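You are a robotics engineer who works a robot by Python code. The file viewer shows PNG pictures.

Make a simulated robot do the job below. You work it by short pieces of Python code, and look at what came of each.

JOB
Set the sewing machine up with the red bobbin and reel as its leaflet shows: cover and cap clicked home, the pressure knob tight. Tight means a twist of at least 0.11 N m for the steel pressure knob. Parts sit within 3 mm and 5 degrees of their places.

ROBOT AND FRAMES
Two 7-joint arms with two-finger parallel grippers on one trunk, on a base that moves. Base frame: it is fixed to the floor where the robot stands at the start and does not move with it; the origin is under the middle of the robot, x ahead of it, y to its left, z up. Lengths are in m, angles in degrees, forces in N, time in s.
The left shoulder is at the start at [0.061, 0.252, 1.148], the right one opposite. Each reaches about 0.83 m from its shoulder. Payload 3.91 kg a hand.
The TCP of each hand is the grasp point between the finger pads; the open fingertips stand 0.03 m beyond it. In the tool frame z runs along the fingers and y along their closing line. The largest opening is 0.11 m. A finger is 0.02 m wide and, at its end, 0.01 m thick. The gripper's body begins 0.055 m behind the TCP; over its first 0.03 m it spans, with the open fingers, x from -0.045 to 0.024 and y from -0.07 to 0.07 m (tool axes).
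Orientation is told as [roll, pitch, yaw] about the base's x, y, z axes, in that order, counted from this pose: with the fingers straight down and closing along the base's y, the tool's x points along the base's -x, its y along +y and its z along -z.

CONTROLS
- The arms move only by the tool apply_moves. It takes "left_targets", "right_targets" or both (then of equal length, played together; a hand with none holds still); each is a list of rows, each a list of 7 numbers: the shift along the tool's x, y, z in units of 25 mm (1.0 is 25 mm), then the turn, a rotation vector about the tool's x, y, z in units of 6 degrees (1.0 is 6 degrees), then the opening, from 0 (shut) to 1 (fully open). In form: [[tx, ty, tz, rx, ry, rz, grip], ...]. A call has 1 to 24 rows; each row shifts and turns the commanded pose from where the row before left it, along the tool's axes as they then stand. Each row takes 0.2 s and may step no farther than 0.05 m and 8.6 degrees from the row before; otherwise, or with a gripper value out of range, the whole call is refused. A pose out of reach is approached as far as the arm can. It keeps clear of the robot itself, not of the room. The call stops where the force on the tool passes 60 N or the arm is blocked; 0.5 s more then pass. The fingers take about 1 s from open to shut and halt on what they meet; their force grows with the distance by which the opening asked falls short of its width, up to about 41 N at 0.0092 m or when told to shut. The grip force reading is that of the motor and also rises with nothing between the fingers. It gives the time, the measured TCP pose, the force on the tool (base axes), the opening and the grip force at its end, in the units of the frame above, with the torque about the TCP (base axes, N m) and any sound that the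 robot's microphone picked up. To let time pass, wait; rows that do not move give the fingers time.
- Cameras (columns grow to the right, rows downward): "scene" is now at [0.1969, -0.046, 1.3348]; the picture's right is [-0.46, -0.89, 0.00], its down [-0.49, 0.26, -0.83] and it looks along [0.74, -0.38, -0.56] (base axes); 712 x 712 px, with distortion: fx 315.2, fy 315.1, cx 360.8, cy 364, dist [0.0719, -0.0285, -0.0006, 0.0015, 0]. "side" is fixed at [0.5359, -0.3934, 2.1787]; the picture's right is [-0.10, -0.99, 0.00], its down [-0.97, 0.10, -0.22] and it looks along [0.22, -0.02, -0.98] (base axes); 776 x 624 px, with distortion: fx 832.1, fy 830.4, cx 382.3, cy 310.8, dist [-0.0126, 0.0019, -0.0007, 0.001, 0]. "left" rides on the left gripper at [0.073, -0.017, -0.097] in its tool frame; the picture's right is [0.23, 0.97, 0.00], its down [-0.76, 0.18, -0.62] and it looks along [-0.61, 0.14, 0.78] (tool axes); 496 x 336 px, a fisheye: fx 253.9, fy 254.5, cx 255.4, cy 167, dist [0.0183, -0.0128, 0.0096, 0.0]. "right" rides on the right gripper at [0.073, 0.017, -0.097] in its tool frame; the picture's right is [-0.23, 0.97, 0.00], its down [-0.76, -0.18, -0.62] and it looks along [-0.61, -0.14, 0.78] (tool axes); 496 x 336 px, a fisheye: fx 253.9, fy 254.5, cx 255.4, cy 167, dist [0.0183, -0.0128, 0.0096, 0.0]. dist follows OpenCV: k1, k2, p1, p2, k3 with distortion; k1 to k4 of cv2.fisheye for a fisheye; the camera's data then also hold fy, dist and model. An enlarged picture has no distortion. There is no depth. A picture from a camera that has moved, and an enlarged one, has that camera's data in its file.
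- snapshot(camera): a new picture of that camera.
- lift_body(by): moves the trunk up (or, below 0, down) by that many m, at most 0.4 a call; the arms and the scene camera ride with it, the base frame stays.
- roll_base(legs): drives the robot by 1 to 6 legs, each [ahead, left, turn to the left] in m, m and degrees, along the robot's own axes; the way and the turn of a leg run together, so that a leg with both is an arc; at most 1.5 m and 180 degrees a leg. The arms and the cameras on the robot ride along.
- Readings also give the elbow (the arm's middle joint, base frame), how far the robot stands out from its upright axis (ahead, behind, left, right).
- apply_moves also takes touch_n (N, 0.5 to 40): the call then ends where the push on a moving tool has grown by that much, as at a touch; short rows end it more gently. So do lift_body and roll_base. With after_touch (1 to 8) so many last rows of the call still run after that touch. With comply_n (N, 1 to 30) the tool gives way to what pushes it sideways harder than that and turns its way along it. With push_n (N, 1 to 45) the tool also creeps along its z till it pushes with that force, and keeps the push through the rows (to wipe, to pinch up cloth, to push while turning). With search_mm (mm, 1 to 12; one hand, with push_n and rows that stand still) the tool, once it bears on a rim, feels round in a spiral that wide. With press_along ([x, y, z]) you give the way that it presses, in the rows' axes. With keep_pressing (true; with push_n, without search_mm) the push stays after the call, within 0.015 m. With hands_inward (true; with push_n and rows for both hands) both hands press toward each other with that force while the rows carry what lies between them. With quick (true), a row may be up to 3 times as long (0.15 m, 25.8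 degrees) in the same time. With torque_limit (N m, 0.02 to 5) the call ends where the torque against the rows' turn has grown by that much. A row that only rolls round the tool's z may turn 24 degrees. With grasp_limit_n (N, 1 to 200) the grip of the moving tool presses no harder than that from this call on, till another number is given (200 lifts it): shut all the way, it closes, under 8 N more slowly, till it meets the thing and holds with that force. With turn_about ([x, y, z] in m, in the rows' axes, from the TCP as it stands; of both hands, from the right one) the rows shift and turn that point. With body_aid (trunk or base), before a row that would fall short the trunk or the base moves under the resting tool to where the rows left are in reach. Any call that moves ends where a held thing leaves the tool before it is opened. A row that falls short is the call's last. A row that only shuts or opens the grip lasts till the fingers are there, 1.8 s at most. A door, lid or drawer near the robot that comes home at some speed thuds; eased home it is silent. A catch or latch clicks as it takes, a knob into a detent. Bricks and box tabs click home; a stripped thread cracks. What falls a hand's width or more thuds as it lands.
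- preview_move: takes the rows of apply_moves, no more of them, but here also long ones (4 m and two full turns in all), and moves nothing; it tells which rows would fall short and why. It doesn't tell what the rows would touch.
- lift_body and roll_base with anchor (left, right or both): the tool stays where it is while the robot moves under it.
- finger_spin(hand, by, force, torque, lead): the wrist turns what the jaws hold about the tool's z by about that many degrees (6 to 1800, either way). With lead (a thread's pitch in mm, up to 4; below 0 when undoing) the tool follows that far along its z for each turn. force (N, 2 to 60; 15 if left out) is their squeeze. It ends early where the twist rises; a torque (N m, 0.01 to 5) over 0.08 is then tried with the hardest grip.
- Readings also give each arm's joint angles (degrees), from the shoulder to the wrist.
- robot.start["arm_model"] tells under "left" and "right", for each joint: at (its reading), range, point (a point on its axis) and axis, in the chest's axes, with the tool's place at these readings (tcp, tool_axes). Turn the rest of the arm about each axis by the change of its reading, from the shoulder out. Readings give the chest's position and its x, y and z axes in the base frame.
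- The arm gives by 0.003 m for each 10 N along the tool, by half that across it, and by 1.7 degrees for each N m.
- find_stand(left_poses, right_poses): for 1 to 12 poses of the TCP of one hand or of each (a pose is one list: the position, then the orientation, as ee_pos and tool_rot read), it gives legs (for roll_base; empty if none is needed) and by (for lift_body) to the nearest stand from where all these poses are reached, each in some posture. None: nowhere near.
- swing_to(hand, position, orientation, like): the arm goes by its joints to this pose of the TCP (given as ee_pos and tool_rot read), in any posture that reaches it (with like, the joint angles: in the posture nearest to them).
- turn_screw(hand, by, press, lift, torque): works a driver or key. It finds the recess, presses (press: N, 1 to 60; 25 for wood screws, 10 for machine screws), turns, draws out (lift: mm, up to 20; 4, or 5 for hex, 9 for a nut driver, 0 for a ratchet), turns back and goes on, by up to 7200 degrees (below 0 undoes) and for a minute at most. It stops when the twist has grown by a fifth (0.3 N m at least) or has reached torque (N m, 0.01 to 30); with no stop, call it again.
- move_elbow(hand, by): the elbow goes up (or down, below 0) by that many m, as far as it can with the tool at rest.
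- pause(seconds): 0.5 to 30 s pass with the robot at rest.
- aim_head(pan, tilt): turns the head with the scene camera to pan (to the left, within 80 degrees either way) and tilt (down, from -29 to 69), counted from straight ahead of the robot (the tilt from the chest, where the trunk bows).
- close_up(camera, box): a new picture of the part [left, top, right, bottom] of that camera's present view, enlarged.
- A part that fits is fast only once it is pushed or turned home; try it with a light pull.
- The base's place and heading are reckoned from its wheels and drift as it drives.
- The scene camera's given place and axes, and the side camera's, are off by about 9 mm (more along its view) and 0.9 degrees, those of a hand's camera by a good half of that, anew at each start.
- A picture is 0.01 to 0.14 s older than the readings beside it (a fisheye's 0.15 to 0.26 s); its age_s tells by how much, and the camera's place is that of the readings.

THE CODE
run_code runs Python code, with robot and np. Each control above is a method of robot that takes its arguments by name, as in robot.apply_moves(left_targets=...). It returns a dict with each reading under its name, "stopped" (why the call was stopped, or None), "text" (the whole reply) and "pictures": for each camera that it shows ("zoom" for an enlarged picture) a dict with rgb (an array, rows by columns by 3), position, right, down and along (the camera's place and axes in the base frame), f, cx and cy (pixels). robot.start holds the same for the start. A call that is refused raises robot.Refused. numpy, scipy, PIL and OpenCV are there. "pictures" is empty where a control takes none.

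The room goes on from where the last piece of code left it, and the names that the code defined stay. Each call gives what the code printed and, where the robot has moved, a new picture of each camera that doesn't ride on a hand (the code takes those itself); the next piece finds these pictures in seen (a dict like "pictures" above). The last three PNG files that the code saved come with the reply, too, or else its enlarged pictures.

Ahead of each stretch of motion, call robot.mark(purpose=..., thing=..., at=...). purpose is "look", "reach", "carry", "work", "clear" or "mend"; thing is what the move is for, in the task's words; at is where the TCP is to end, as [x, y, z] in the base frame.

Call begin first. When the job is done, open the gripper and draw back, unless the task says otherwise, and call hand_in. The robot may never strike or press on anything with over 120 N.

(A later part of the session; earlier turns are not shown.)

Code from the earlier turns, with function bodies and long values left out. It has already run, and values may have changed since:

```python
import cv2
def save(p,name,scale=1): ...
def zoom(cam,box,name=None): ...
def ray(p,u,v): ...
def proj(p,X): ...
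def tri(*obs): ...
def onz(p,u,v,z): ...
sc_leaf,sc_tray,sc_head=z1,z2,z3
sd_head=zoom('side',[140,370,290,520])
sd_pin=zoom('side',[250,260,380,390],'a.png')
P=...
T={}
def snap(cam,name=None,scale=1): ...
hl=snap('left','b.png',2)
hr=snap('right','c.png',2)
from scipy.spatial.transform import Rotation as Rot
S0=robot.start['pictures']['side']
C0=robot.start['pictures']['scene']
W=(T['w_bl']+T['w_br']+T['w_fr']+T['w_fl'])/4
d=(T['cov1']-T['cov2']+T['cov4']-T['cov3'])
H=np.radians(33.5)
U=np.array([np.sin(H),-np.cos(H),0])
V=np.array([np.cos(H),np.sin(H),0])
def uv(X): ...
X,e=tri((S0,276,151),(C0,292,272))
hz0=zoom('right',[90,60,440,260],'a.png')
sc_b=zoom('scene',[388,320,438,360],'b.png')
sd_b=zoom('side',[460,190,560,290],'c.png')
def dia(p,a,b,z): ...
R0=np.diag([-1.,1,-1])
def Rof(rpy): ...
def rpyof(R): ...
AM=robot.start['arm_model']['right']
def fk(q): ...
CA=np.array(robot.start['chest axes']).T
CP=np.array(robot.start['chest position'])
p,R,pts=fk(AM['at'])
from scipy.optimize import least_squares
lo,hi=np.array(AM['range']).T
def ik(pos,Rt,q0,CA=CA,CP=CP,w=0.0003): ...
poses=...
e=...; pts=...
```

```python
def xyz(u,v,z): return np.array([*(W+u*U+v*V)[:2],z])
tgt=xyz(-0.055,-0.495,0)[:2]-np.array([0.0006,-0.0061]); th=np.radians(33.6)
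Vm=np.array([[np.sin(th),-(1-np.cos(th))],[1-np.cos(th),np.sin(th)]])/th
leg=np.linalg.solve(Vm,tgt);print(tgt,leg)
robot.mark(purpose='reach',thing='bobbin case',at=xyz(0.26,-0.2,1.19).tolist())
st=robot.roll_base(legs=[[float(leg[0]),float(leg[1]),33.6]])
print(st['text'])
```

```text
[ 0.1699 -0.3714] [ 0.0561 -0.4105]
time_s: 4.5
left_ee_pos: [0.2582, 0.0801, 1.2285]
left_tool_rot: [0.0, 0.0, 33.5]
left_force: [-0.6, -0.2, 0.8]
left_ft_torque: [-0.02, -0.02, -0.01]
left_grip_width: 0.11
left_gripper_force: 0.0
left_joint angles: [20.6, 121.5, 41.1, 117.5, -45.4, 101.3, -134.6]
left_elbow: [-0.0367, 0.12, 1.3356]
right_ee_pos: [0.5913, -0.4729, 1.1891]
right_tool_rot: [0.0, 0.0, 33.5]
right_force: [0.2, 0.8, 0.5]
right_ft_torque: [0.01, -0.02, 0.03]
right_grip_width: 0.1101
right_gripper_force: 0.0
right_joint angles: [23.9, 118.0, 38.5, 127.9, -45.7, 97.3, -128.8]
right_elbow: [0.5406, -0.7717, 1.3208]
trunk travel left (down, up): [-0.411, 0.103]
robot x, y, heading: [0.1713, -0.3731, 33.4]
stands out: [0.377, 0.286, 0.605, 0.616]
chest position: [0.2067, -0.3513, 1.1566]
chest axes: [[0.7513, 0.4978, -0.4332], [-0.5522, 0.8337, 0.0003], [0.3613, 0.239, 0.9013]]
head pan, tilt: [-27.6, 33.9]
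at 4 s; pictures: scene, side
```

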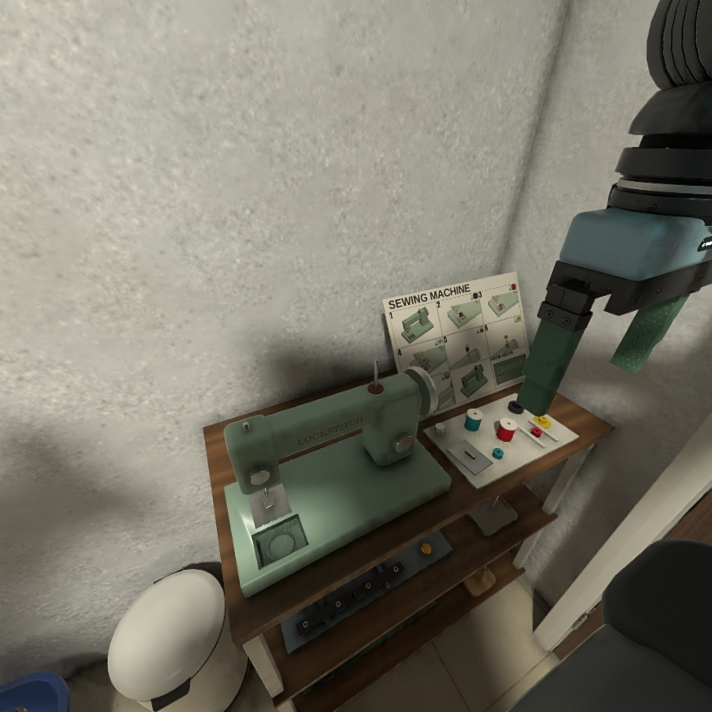

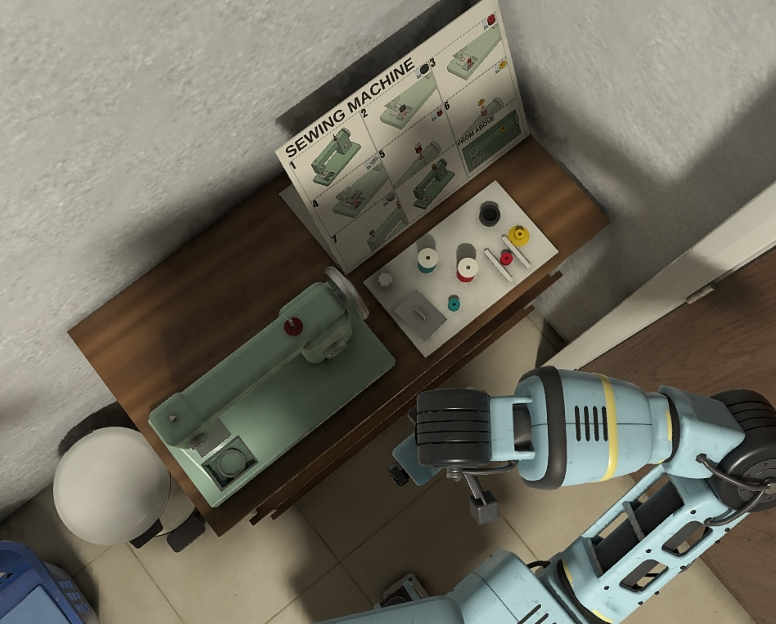

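```python
C1=seen['scene'];S1=seen['side'];st1=st
c1_well=zoom('scene',[225,470,335,580],'a.png')
c1_tray=zoom('scene',[420,375,585,495],'b.png')
c1_pin=zoom('scene',[345,345,465,465],'c.png')
```

```text
at 4 s; pictures: a.png, b.png, c.png
```

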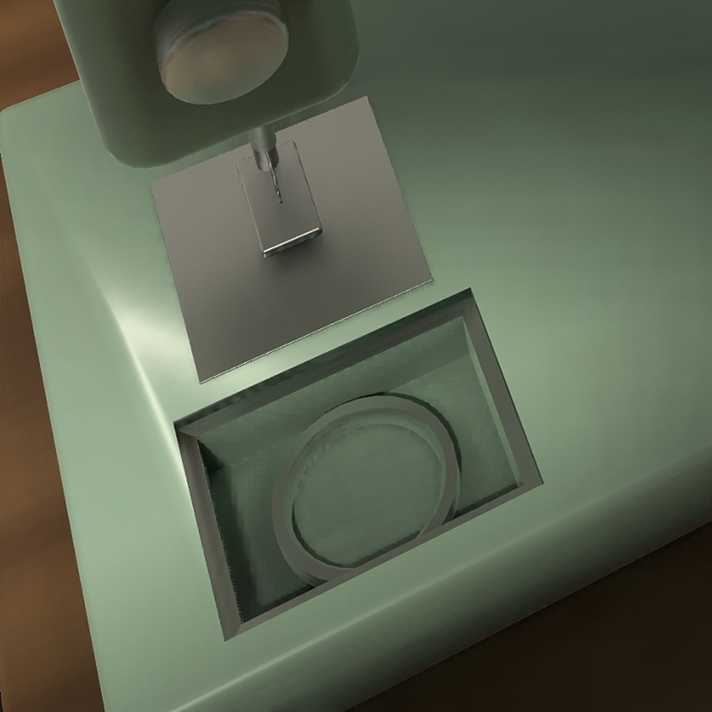

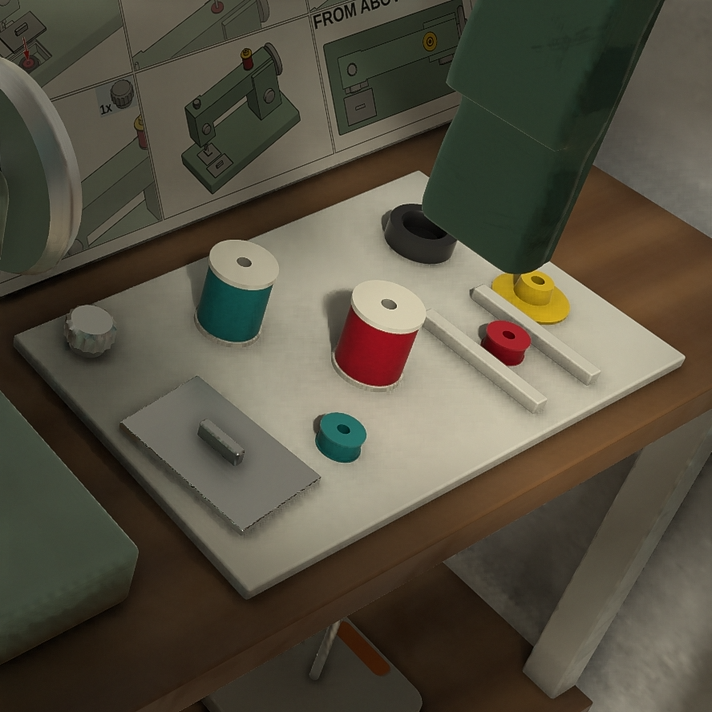

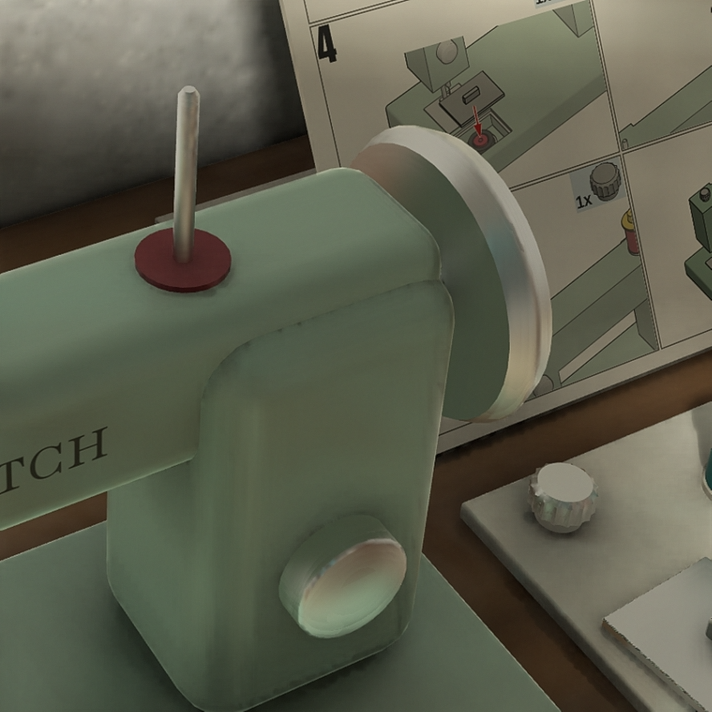

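```python
c1_head=zoom('scene',[200,400,320,520],'a.png')
s1_grip=zoom('side',[370,370,540,540],'b.png')
s1_well=zoom('side',[180,410,280,510],'c.png')
```

```text
at 4 s; pictures: a.png, b.png, c.png
```

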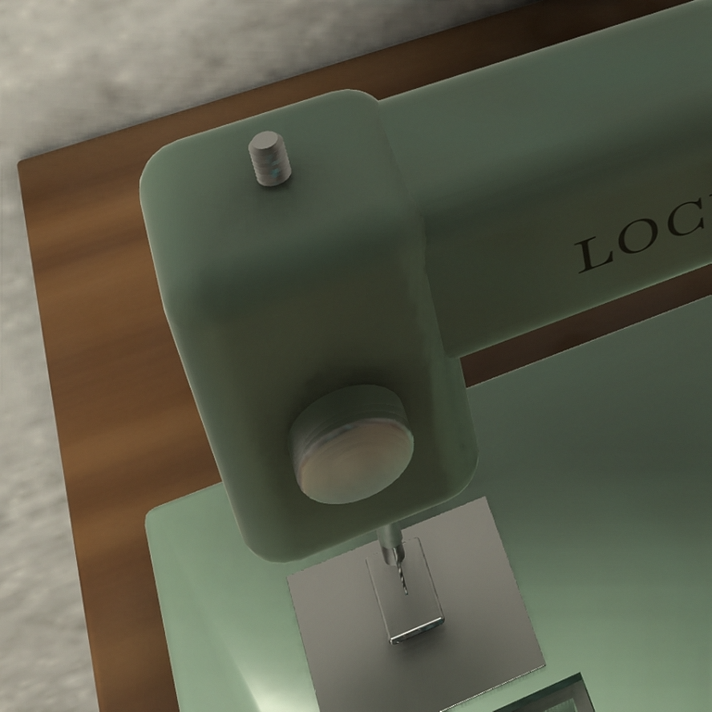

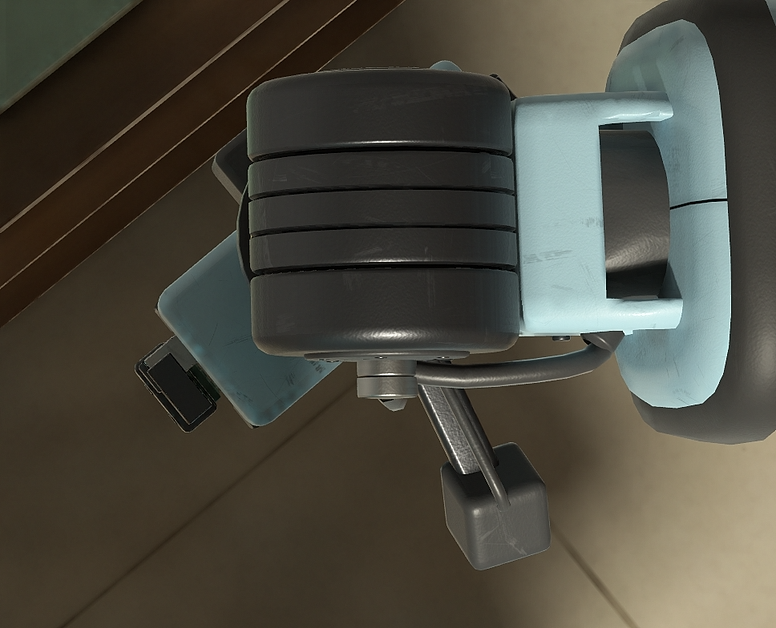

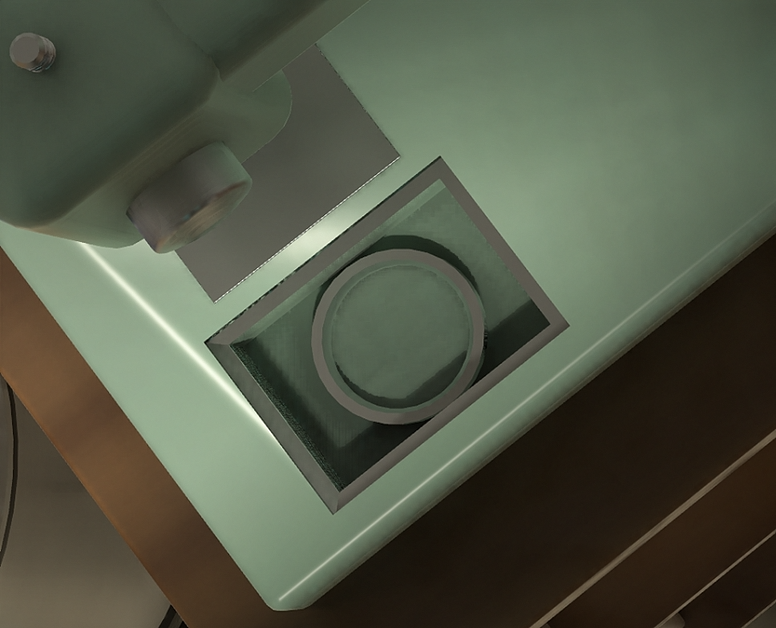

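```python
h1=snap('right','a.png',2)
def zat(cam,X,half,name=None,base=None,scale=1):
    base=base or snap(cam)
    c=proj(base,X)[0];Hh,Ww=base['rgb'].shape[:2]
    c=np.clip(c,[half,half],[Ww-half,Hh-half])
    p=zoom(cam,[int(c[0]-half),int(c[1]-half),int(c[0]+half),int(c[1]+half)])
    if name: save(p,name,scale)
    return p
print(proj(h1,[W,T['tray_fl'],T['bob'],T['pin']]))
Rt=Rof(st['right_tool_rot']);pt=np.array(st['right_ee_pos'])
h1_fl=zat('right',pt+Rt@[0,-0.055,0.025],42,'b.png',h1,1.5)
h1_fr=zat('right',pt+Rt@[0,0.055,0.025],42,'c.png',h1,1.5)
for s,p in((-1,h1_fl),(1,h1_fr)):
    print(proj(p,[pt+Rt@[x,s*0.055,0.03] for x in(0.01,-0.01)])*1.5,p['f'])
```

```text
[[391.1333 108.6677]
 [222.537  106.7306]
 [143.3324 147.9699]
 [323.2506 236.9414]]
[[367.5147 241.746 ]
 [478.5539 443.5746]] 1283.6
[[319.6406 255.1478]
 [317.873  489.1122]] 1198.9
at 4 s; pictures: a.png, b.png, c.png
```

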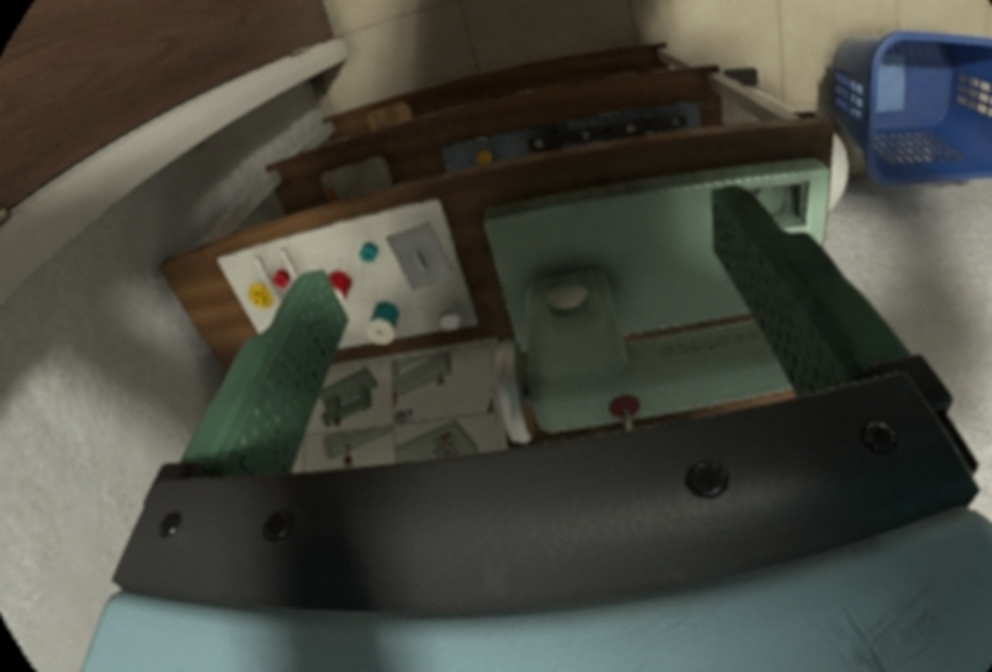

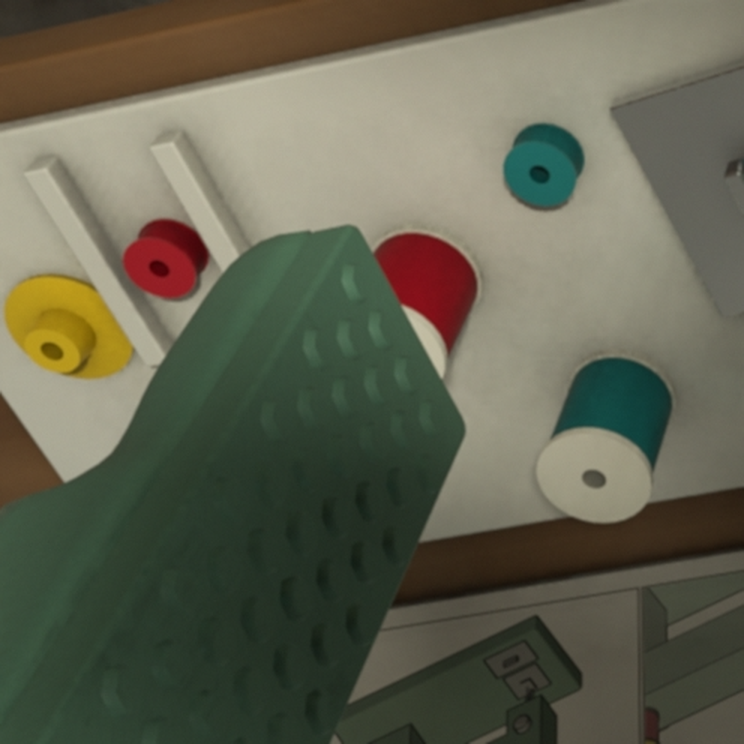

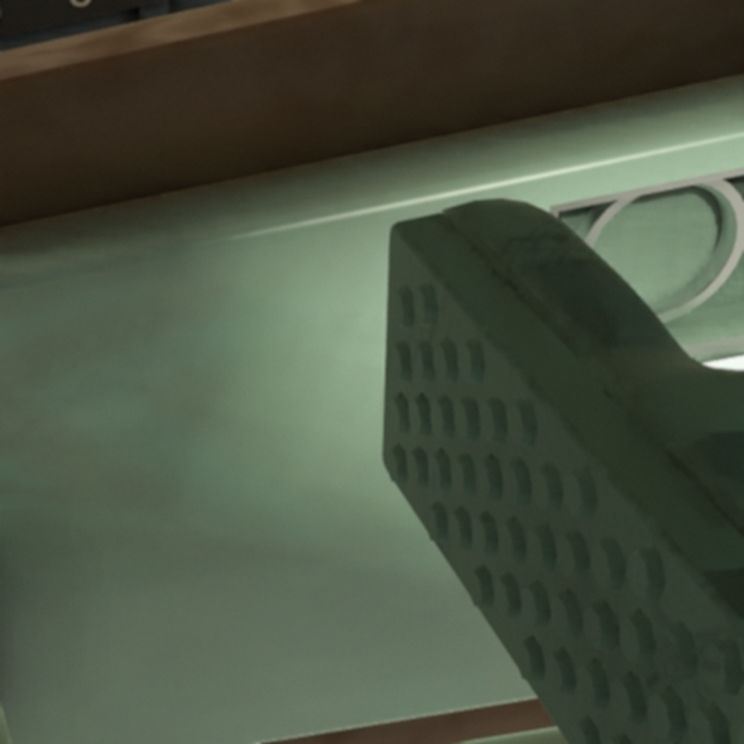

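```python
h1_cov=zoom('right',[172,92,252,172]);save(h1_cov,'a.png',1.5)
h1_well=zoom('right',[350,65,430,145]);save(h1_well,'b.png',1.5)
c1_f=zoom('scene',[505,290,700,425],'c.png')
print(proj(c1_f,[pt+Rt@[x,s*0.055,0.03] for s in(-1,1) for x in(0.01,-0.01)]))
print(proj(c1_tray,[pt+Rt@[x,s*0.055,0.03] for s in(1,) for x in(0.01,-0.01)]))
```

```text
[[498.5102 455.6127]
 [409.8176 411.7575]
 [190.878  610.8883]
 [105.1674 551.1841]]
[[590.2239 306.2392]
 [492.26   237.9996]]
at 4 s; pictures: a.png, b.png, c.png
```

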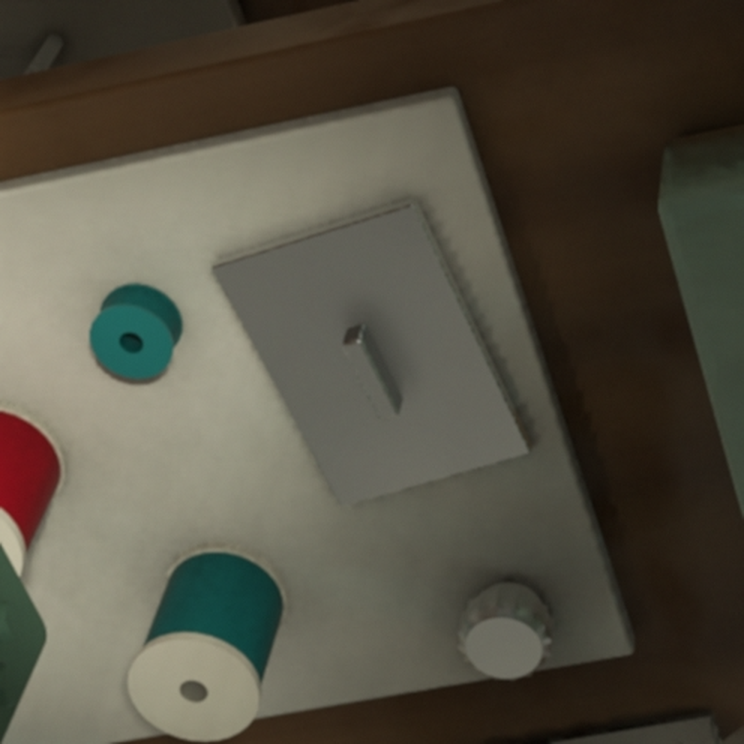

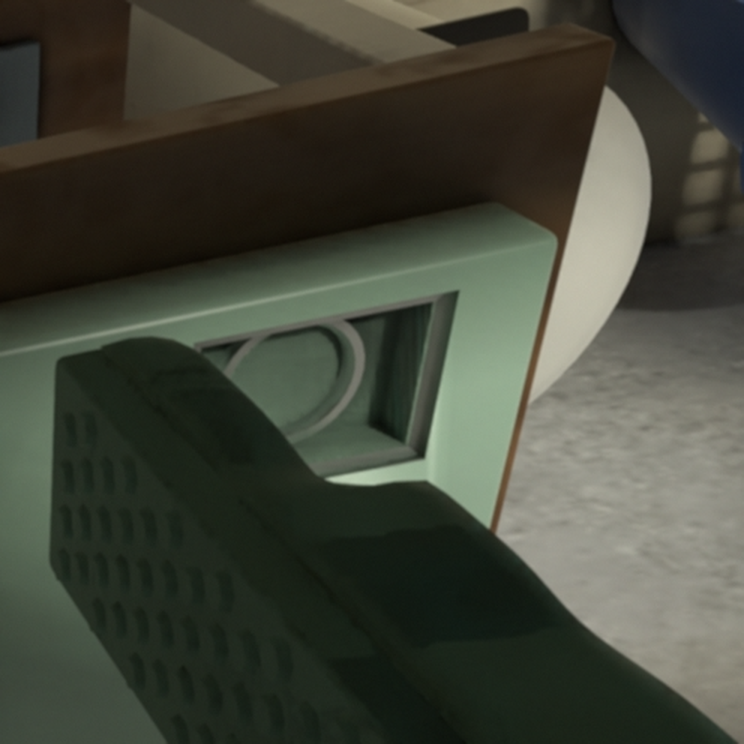

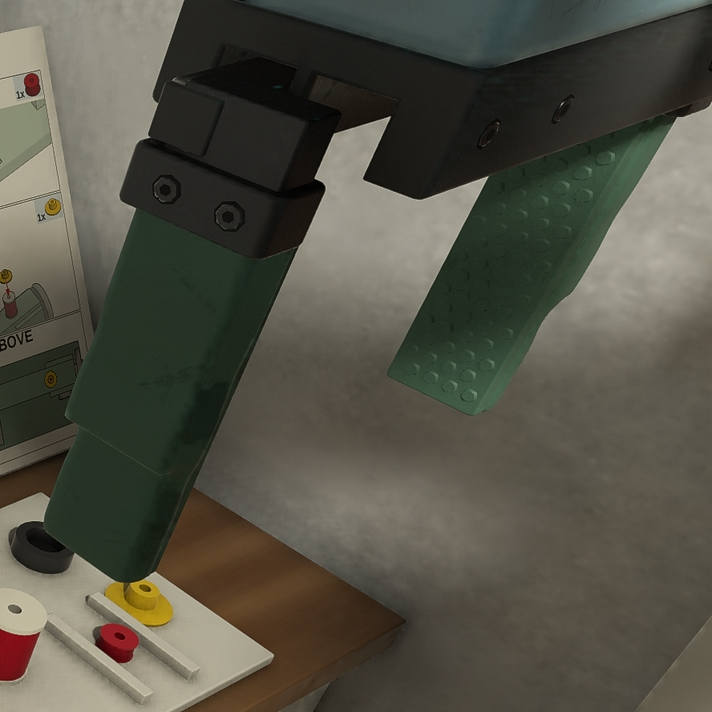

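```python
OBS=[]  # (pic, group, name, u, v, sigma)
def add(p,g,d,s=1,sig=1.0):
    p['g']=g
    for k,(u,v) in d.items(): OBS.append((p,g,k,(u+.5)/s-.5,(v+.5)/s-.5,sig))
for k,((p1,u1,v1),(p2,u2,v2)) in P.items():
    if k.startswith('tray'): continue
    add(p1,'side',{k:(u1,v1)});add(p2,'sc0',{k:(u2,v2)})
add(sd_pin,'side',dict(felt=(284,321)));add(sc_leaf,'sc0',dict(felt=(265,565)))
add(sd_pin,'side',dict(pin=(263,281)),sig=3);add(sc_leaf,'sc0',dict(pin=(257,424)),sig=2)
add(sd_b,'side',dict(case=(262.7,154.5),cap=(449.7,274.5),bob=(367,428),reel=(125.3,486)))
add(sc_b,'sc0',dict(case=(158.5,243),cap=(411.5,267),bob=(417.5,377),reel=(213.5,363.5)),sig=1.5)
add(c1_tray,'sc1',dict(cap=(539,281),bob=(509,335),tealbob=(343.5,429),reel=(389,304),tealreel=(244.5,262),knob=(92,319),cov1=(196,375),cov2=(321,478),cov3=(243,530),cov4=(120,424)))
add(c1_well,'sc1',dict(w_bl=(173,423),w_br=(471,287),w_fr=(544,484),w_fl=(225,641),np_fr=(433,280),np_fl=(200,383)))
add(c1_pin,'sc1',dict(felt=(183,258),knob=(564,481),cov4=(604,620)));add(c1_pin,'sc1',dict(pin=(188.5,91)),sig=2)
add(c1_head,'sc1',dict(stud=(265.5,141)))
add(s1_well,'side',dict(w_bl=(204,342),w_br=(440,156),w_fr=(570,325),w_fl=(334,515),np_fr=(400,156),np_fl=(216,302),stud=(28,51)))
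add(h1_fl,'hand',dict(cap=(51.5,351),bob=(159.5,268),tealbob=(539.5,174),tealreel=(594,478.5),cov2=(611,109)),1.5,.7)
add(h1_cov,'hand',dict(tealbob=(131,342),tealreel=(193.5,690.5),knob=(503,647),cov2=(213,268),cov3=(413,206),cov4=(528,452)),1.5,.7)
add(h1_well,'hand',dict(w_fl=(460,290),w_fr=(193,344),w_bl=(426,458)),1.5,.8)
FIX={}
for s,sn in((-1,'m'),(1,'p')):
    for x,xn in((.01,'p'),(-.01,'m')): FIX['pad1'+sn+xn]=pt+Rt@[x*0.98,s*0.0552,0.0298]
add(h1_fl,'hand',dict(pad1mp=(354,225),pad1mm=(466,430)),1.5,2)
add(h1_fr,'hand',dict(pad1pp=(391,224),pad1pm=(383,464)),1.5,2)
add(c1_f,'sc1',dict(pad1mp=(473,416),pad1mm=(387,373)),1,2)
def corr(p,dl):
    q=dict(p);A=np.stack([p['right'],p['down'],p['along']],1)
    uu,_,vv=np.linalg.svd(A);A=uu@vv
    q['position']=p['position']+A@dl[:3]/1000
    A=A@Rot.from_rotvec(np.radians(dl[3:6])).as_matrix()
    q['right'],q['down'],q['along']=A.T
    return q
D={g:np.zeros(6) for g in('side','sc0','sc1','hand')}
LEVEL=[('w_bl','w_br'),('w_bl','w_fr'),('w_bl','w_fl'),('np_fl','np_fr'),('cov1','cov2'),('cov1','cov3'),('cov1','cov4'),('bob','tealbob'),('reel','tealreel')]
def ba(verbose=True):
    global SOL
    gs=list(D);ns=sorted({o[2] for o in OBS if o[2] not in FIX})
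    x0=np.r_[np.concatenate([D[g] for g in gs]),np.concatenate([T[n]*1000 for n in ns])]
    def un(x): return {g:x[6*i:6*i+6] for i,g in enumerate(gs)},{n:x[6*len(gs)+3*i:][:3]/1000 for i,n in enumerate(ns)}
    byp={}
    for o in OBS: byp.setdefault(id(o[0]),[]).append(o)
    order=[o for l in byp.values() for o in l]
    def f(x):
        d,t=un(x);t.update(FIX);r=[]
        for l in byp.values():
            q=corr(l[0][0],d[l[0][1]])
            r.append(((proj(q,[t[o[2]] for o in l])-[o[3:5] for o in l])/np.array([[o[5]] for o in l])).ravel())
        for g in gs: r.append(d[g]/(np.array([3,3,4,.4,.4,.4]) if g=='hand' else np.array([7,7,10,.7,.7,.7])))
        r.append((d['sc0']-d['sc1'])/[6,6,6,.4,.4,.4])
        r.append([(corr(C0,d['sc0'])['position'][2]-C0['position'][2]-corr(C1,d['sc1'])['position'][2]+C1['position'][2])/0.0003]+[(corr(C0,d['sc0'])[a][2]-C0[a][2]-corr(C1,d['sc1'])[a][2]+C1[a][2])/0.0005 for a in('right','along')])
        r.append([(t[a][2]-t[b][2])/0.0001 for a,b in LEVEL]); r.append((t['pin']-t['felt'])[:2]/0.0001)
        return np.concatenate(r)
    s=least_squares(f,x0,loss='soft_l1',x_scale='jac');SOL=s
    d,t=un(s.x);D.update(d);T.update(t)
    sd=np.sqrt(np.diag(np.linalg.inv(s.jac.T@s.jac)));dd,tt=un(sd)
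    if verbose:
        for g in gs: print(g,d[g].round(2),dd[g].round(2))
        for n in ns: print(n,uv(t[n]),(tt[n]*1000).round(2))
        rr=s.fun[:2*len(order)].reshape(-1,2);print('rms',rr.std())
        for o,e in zip(order,rr):
            if np.abs(e).max()>2: print('big',o[1],o[2],e.round(1))
def cc(p,g=None): return corr(p,D[g or p['g']])
ba()
```

```text
side [ 4.44 -6.39  1.94 -0.25  0.17  0.34] [3.37 4.14 6.4  0.16 0.17 0.16]
sc0 [ 8.56  6.97  9.21 -0.17  0.68  0.31] [2.41 1.65 3.61 0.09 0.18 0.13]
sc1 [ 8.33  7.78  8.03 -0.16  0.47  0.17] [1.39 0.87 1.51 0.11 0.19 0.12]
hand [-0.7   0.58  7.12 -0.01 -0.37 -0.28] [0.54 0.35 0.3  0.12 0.19 0.13]
bob [ 0.5862 -0.0306  0.7964] [3.13 2.1  3.4 ]
cap [ 0.6322 -0.0125  0.7988] [3.42 2.32 3.45]
case [0.6155 0.0465 0.7985] [3.69 2.15 3.51]
cov1 [0.4329 0.0292 0.7877] [2.92 1.51 3.37]
cov2 [ 0.4392 -0.0454  0.7877] [2.42 1.41 3.37]
cov3 [ 0.3855 -0.0502  0.7877] [2.21 1.3  3.37]
cov4 [0.3787 0.0237 0.7877] [2.63 1.33 3.37]
felt [0.2204 0.0677 0.9832] [2.44 1.4  1.99]
knob [0.3998 0.0738 0.8027] [3.05 1.45 3.3 ]
np_fl [-0.0211  0.0289  0.8126] [1.8  2.75 3.37]
np_fr [0.0386 0.0281 0.8126] [1.87 2.4  3.37]
pin [0.2204 0.0677 1.0414] [2.44 1.4  1.63]
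reel [ 0.5159 -0.0054  0.8287] [2.98 1.69 3.13]
stud [0.0056 0.07   0.9977] [2.   2.56 2.04]
tealbob [ 0.4634 -0.0346  0.7964] [2.58 1.47 3.4 ]
tealreel [0.4749 0.0505 0.8287] [3.14 1.47 3.13]
w_bl [-0.0295  0.0223  0.8124] [1.76 2.79 3.39]
w_br [0.0467 0.0216 0.8124] [1.86 2.34 3.38]
w_fl [-0.03   -0.0335  0.8124] [1.53 2.55 3.39]
w_fr [ 0.0461 -0.0343  0.8123] [1.56 2.1  3.38]
rms 0.6809843124200954
big sc0 case [-0.   4.5]
big sc0 cov2 [-0.4  2.6]
at 4 s; pictures: none, as the robot has not moved
```

```python
from scipy.ndimage import map_coordinates,gaussian_filter
def circ(c,r,n=72,a0=0,a1=360,R=None):
    a=np.radians(np.linspace(a0,a1,n,endpoint=False));e=np.outer(np.cos(a),U)+np.outer(np.sin(a),V)
    if R is not None: e=e@R.T
    return np.array(c)+r*e
def seg(a,b,n=20,t0=.08,t1=.92): return np.array(a)+np.outer(np.linspace(t0,t1,n),np.array(b)-np.array(a))
def draw(p,curves,name=None,scale=1.5,gam=0.7,crop=None,raw=False):
    q=p if raw else cc(p)
    im=(255*(p['rgb']/255.)**gam).astype(np.uint8);off=np.zeros(2)
    if crop is not None:
        a=np.concatenate([proj(q,c) for c in curves]);c=(a.min(0)+a.max(0))/2;h=(a.max(0)-a.min(0)).max()/2+crop
        off=np.floor(np.maximum(c-h,0));im=im[int(off[1]):int(off[1]+2*h),int(off[0]):int(off[0]+2*h)];scale=500/(2*h)
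    im=cv2.resize(im,None,fx=scale,fy=scale,interpolation=cv2.INTER_CUBIC)
    cols=[(255,0,255),(0,255,255),(255,255,0),(0,255,0),(255,128,0),(80,120,255)]
    for i,c in enumerate(curves):
        for x in (proj(q,c)-off+.5)*scale-.5:
            if np.abs(x).max()<5000: cv2.circle(im,(int(round(x[0]*16)),int(round(x[1]*16))),14,cols[i%6],-1,cv2.LINE_AA,4)
    if crop is not None:
        o=np.zeros((500,500,3),np.uint8);o[:min(500,im.shape[0]),:min(500,im.shape[1])]=im[:500,:500];im=o
    if name: save(im,name)
    return im
def edges(p,pts,tan,rng,thr=2.0):
    if 'sm' not in p: p['sm']=[gaussian_filter(255*(p['rgb'][...,i]/255.)**.7,0.9) for i in range(3)]
    n=np.stack([tan[:,1],-tan[:,0]],1);n/=np.linalg.norm(n,axis=1)[:,None]
    s=np.arange(-rng-.5,rng+.51,.25);g=pts[:,None]+s[None,:,None]*n[:,None]
    I=np.stack([map_coordinates(c,[g[...,1],g[...,0]],order=1,mode='nearest') for c in p['sm']],-1)
    G=np.linalg.norm(I[:,4:]-I[:,:-4],axis=-1);s=s[2:-2];k=G.argmax(1);Hh,Ww=p['rgb'].shape[:2]
    ok=(G.max(1)>thr)&(k>0)&(k<len(s)-1)&(pts[:,0]>3)&(pts[:,1]>3)&(pts[:,0]<Ww-4)&(pts[:,1]<Hh-4)
    return pts+s[k][:,None]*n,n,ok
def fit(model,x0,rngs=(6,3,2),prior=None,name=None,thr=2.0):
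    # model(x mm)-> list of (pic, curve)
    x=np.array(x0,float);cache={}
    def C(p):
        if id(p) not in cache: cache[id(p)]=cc(p)
        return cache[id(p)]
    for rng in rngs:
        E=[]
        for p,c in model(x):
            a=proj(C(p),c);E.append(edges(p,a,np.gradient(a,axis=0),rng,thr))
        def f(x):
            r=[(((proj(C(p),c)-e)*n).sum(1))[ok] for (p,c),(e,n,ok) in zip(model(x),E)]
            if prior: r.append(np.repeat(np.atleast_1d(prior(x)),25)/5)
            return np.concatenate(r)
        s=least_squares(f,x,loss='cauchy',f_scale=max(.5,rng/4),x_scale='jac');x=s.x
    print('fit',x.round(2),'med',np.median(abs(s.fun)).round(2),'n',len(s.fun))
    if name:
        ps={}
        for p,c in model(x): ps.setdefault(id(p),(p,[]))[1].append(c)
        save(np.hstack([draw(p,cs,crop=25) for p,cs in ps.values()]),name)
    return x
def mm(u,v,z): return xyz(u/1000,v/1000,z/1000)
def uvm(X): return uv(X)*1000
ring=fit(lambda x:[(p,circ(mm(*x[:3]),x[3+i]/2000,72,a0,a1)) for p,a0,a1 in((s1_well,0,360),(c1_well,-50,230),(sc_head,-50,190)) for i in(0,1)],[8.4,-6,799,44,37],name='a.png')
case=fit(lambda x:[(p,circ(mm(*x[:3]),x[3+i]/2000)) for p in(sd_b,sc_b) for i in(0,1)]+[(sd_b,circ(mm(x[0],x[1],x[5]),x[3]/2000,30,150,270)),(sc_b,circ(mm(x[0],x[1],x[5]),x[3]/2000,30,130,260))],[615.5,46.5,799.5,36,24,785],name='b.png')
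bob=fit(lambda x:[(p,circ(mm(*x[:3]),x[3+i]/2000)) for p in(sd_b,sc_b,h1_fl) for i in(0,1)]+[(sd_b,circ(mm(x[0],x[1],x[5]),x[3]/2000,30,150,260))],[586.2,-30.6,796.4,21,6,785],rngs=(3,2),name='c.png')
```

```text
fit [  8.15  -5.79 796.38  45.19  39.57] med 0.33 n 401
fit [615.45  46.71 798.82  35.96  24.28 785.62] med 0.24 n 333
fit [586.36 -30.59 796.33  20.63   5.7  785.6 ] med 0.26 n 438
at 4 s; pictures: a.png, b.png, c.png
```

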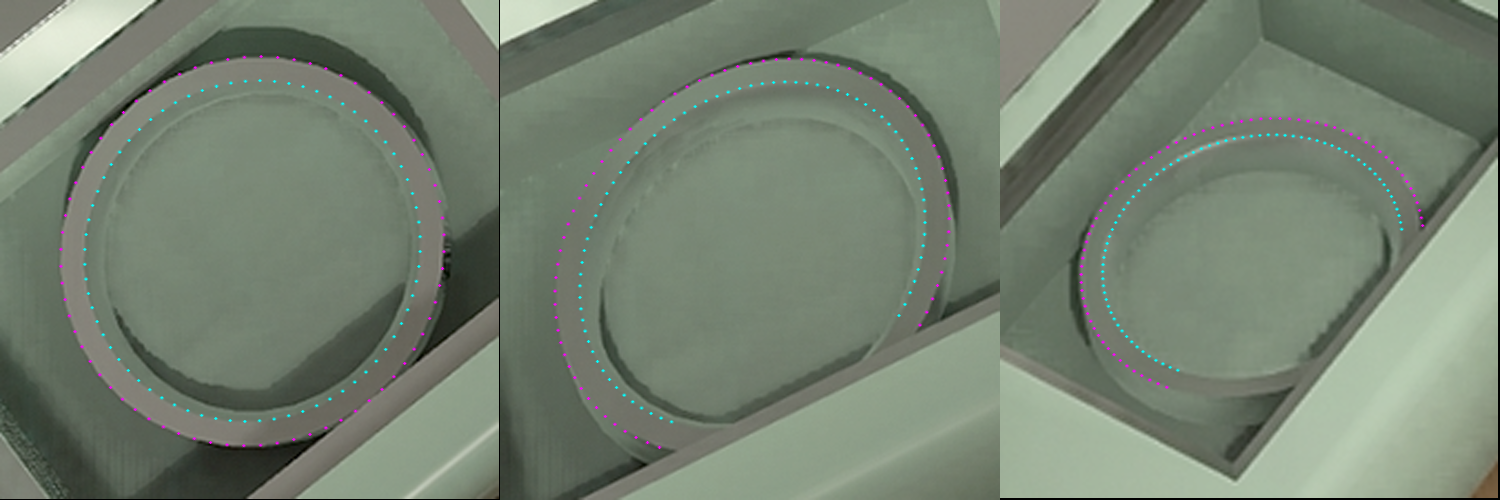

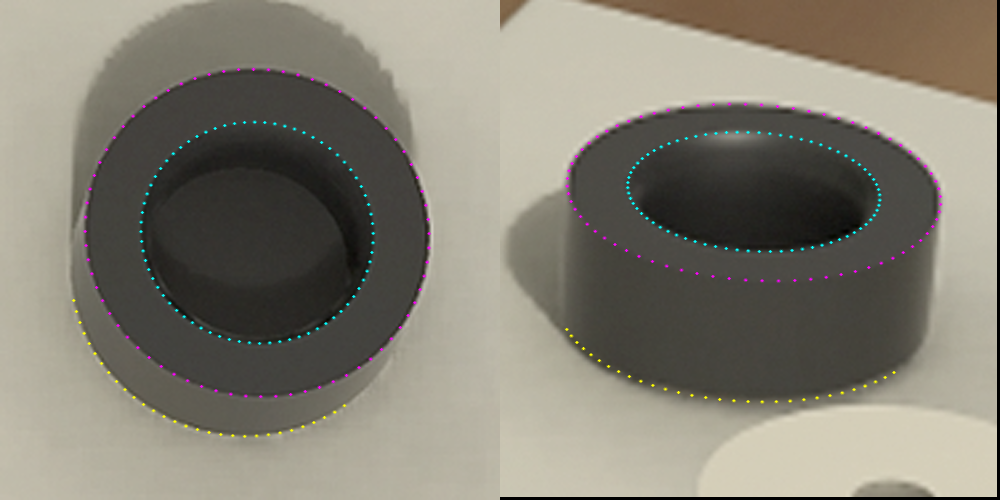

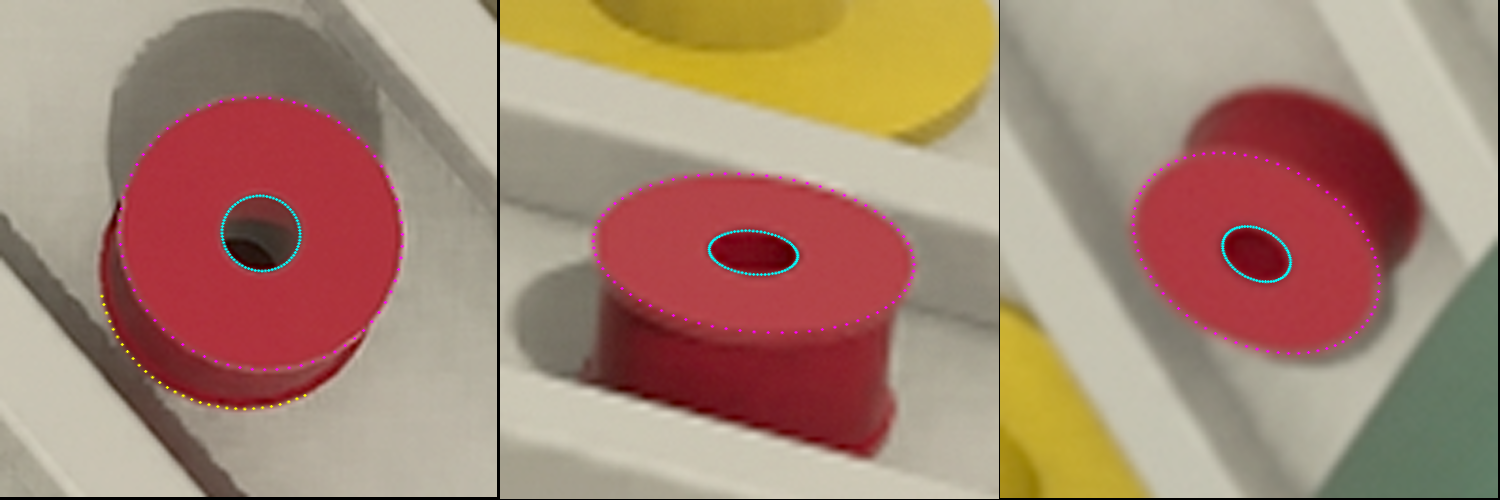

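```python
fl=fit(lambda x:[(p,circ(mm(ring[0],ring[1],x[0]),x[1]/2000,50,a0,a1)) for p,a0,a1 in((s1_well,30,200),(c1_well,0,170),(sc_head,-40,100))],[790.4,37.2],rngs=(3,2),name='a.png',thr=1)
HD=33.5
def pose():
    return np.array(st['right_ee_pos'],float),Rof(st['right_tool_rot'])
def RT(pit,yaw,roll=0): return Rof([roll,pit,yaw+HD])
def rows_from(ps,Rs,gs,start=None):
    p0,R_=start or pose();rows=[]
    for p,R,g in zip(ps,Rs,gs):
        rows.append([*(R_.T@(p-p0)/0.025),*(np.degrees(Rot.from_matrix(R_.T@R).as_rotvec())/6),float(np.clip(g/0.11,0,1))]);p0,R_=p,R
    return [[float(a) for a in r] for r in rows]
GR=0.11;YAW=0
def plan(wps,step=0.04,rstep=8,blend=0.04):
    # wps: (pos, (pitch,yaw[,roll]), opening)
    p0,R_=pose();e=rpyof(R_);y0=e[2]-HD;y0+=360*round((YAW-y0)/360)
    Q=[np.r_[p0,e[1],y0,e[0],GR]]+[np.r_[p,o[0],o[1],o[2] if len(o)>2 else 0,g] for p,o,g in wps]
    pts=[Q[0]]
    for a,b,c in zip(Q,Q[1:],Q[2:]):
        fa=min(.5,blend/max(1e-6,np.linalg.norm((a-b)[:3])));fc=min(.5,blend/max(1e-6,np.linalg.norm((c-b)[:3])))
        A=b+(a-b)*fa;Cc=b+(c-b)*fc
        pts+=[(1-t)**2*A+2*t*(1-t)*b+t*t*Cc for t in np.linspace(0,1,12)]
    pts=np.array(pts+[Q[-1]]);d=np.diff(pts,axis=0)
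    s=np.r_[0,np.cumsum(np.maximum(np.linalg.norm(d[:,:3],axis=1)/step,np.linalg.norm(d[:,3:6],axis=1)/rstep)+1e-9)]
    n=max(1,int(np.ceil(s[-1]+(1 if s[-1]>1 else 0))));w=np.ones(n)
    if n>2: w[0]=w[-1]=.5
    ss=np.cumsum(w)/w.sum()*s[-1];X=np.stack([np.interp(ss,s,pts[:,i]) for i in range(7)],1)
    return rows_from(X[:,:3],[RT(*x[3:6]) for x in X],X[:,6]),X
def show():
    p,R=pose();e=rpyof(R);e[2]-=HD
    print('t',st['time_s'],'stop',st['stopped'],'| tcp',uvm(p).round(1),'tip',uvm(p+R@[0,0,.03]).round(1),'rpy',e.round(1),'F',st['right_force'],'Tq',st['right_ft_torque'],'w',st['right_grip_width'],st['right_gripper_force'],'\n q',st['right_joint angles'],'elbow',uv(st['right_elbow']).round(2),{k:v for k,v in st.items() if k not in robot.start})
def run(rows,**kw):
    global st,GR
    k=int(np.ceil(len(rows)/24));m=int(np.ceil(len(rows)/k))
    for i in range(0,len(rows),m):
        st=robot.apply_moves(right_targets=rows[i:i+m],**kw);GR=rows[i:i+m][-1][6]*0.11
        if st['stopped']: break
    show();return st
def go(wps,step=0.04,rstep=8,blend=0.04,**kw):
    global YAW
    rows,X=plan(wps,step,rstep,blend);run(rows,**kw);YAW=X[-1,4];return st
def tcp_for(X,R,off): return np.array(X)-R@np.array(off)/1000
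def mark(pu,th,at): robot.mark(purpose=pu,thing=th,at=[float(a) for a in at])
o=(-15,-40);hov=tcp_for(mm(615.4,46.7,795+55),RT(*o),[3,0,30])
rows,X=plan([(hov+[0,0,.06],o,.058),(hov,o,.058)]);print(len(rows))
print(robot.preview_move(right_targets=rows)['text'])
print(np.array([uvm(x[:3]) for x in X]).round(0))
```

```text
fit [790.48  37.11] med 0.26 n 131
15
every row is in reach
[[ 271. -187. 1179.]
 [ 299. -168. 1159.]
 [ 327. -149. 1140.]
 [ 355. -130. 1120.]
 [ 384. -111. 1100.]
 [ 412.  -92. 1080.]
 [ 440.  -73. 1061.]
 [ 468.  -54. 1041.]
 [ 496.  -35. 1021.]
 [ 524.  -16. 1001.]
 [ 552.    3.  982.]
 [ 581.   22.  962.]
 [ 605.   38.  937.]
 [ 612.   43.  899.]
 [ 612.   43.  880.]]
at 4 s; pictures: scene, side, a.png
```

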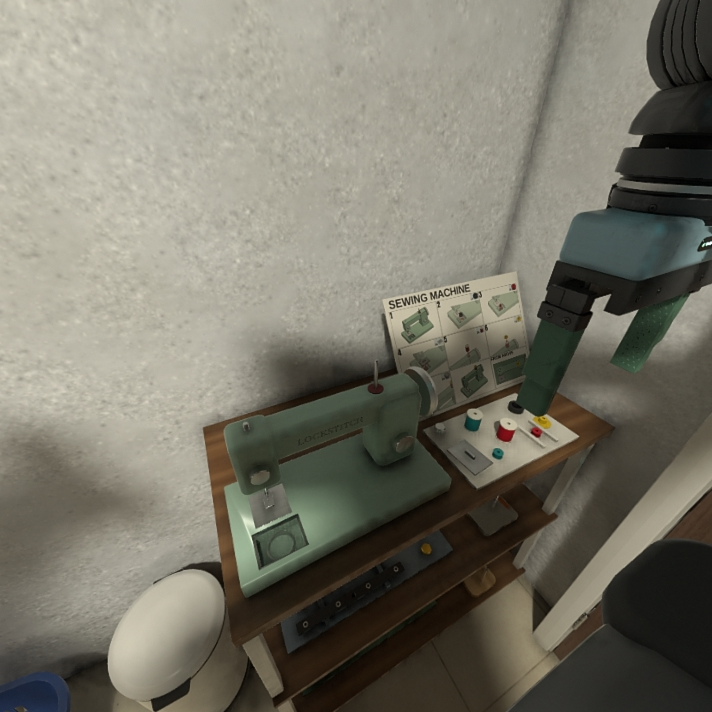

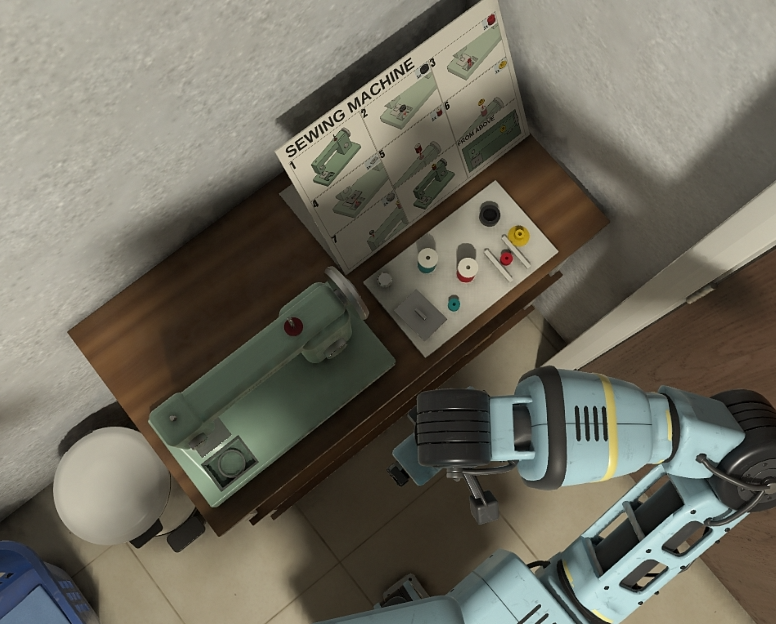

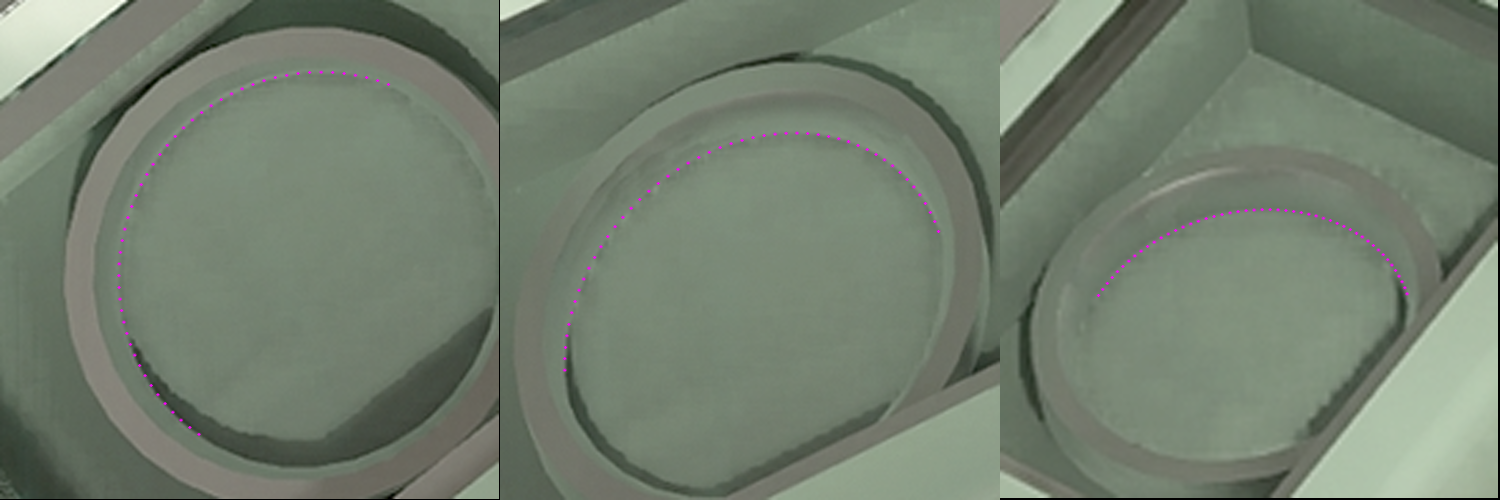

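```python
mark('reach','bobbin case',hov-[0,0,.055])
go([(hov+[0,0,.06],o,.058),(hov,o,.058)])
h2=snap('right','a.png',2);h2['g']='hand'
def tiles(names,name,half=40,base=None,cam='right',g='hand'):
    base=base or snap(cam);base['g']=g;out={};ims=[]
    for n in names:
        p=zat(cam,T[n],half,base=cc(base));p['g']=g;out[n]=p;ims.append(draw(p,[T[n][None]],scale=1))
    while len(ims)%3 and len(ims)>3: ims.append(ims[0]*0)
    save(np.vstack([np.hstack(ims[i:i+3]) for i in range(0,len(ims),3)]),name);return out
print({n:proj(cc(h2),T[n])[0].round() for n in T})
t2=tiles(['case','cap','bob'],'b.png',base=h2)
```

```text
t 7.9 stop None | tcp [611.7  41.  880. ] tip [616.6  46.9 851. ] rpy [ -0.  -14.8 -39.8] F [0.2, -0.2, 0.0] Tq [0.01, 0.03, -0.01] w 0.0591 0.0 
 q [-42.8, 119.7, 29.2, 57.5, -62.9, 49.3, -153.1] elbow [ 0.47 -0.26  1.19] {"right joints allow a turn about the tool's z of": [360.0, -20.0]}
{'tray_fl': array([149., 527.]), 'tray_fr': array([91., 45.]), 'tray_br': array([279., 137.]), 'case': array([256.,  72.]), 'cap': array([169.,  49.]), 'bob': array([179., -24.]), 'tealbob': array([ 315., -195.]), 'reel': array([ 307., -101.]), 'tealreel': array([442., -63.]), 'knob': array([505., -98.]), 'cov1': array([ 424., -134.]), 'cov2': array([ 324., -230.]), 'cov3': array([143., 567.]), 'cov4': array([ 473., -183.]), 'stud': array([ 36., 280.]), 'w_bl': array([ 51., 380.]), 'w_br': array([ 47., 390.]), 'w_fr': array([ 81., 395.]), 'w_fl': array([ 79., 385.]), 'np_fr': array([ 44., 388.]), 'np_fl': array([ 47., 380.]), 'pin': array([ 25., 221.]), 'felt': array([ 11., 268.]), 'dial': array([ 50., 316.])}
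at 8 s; pictures: scene, side, a.png, b.png
```

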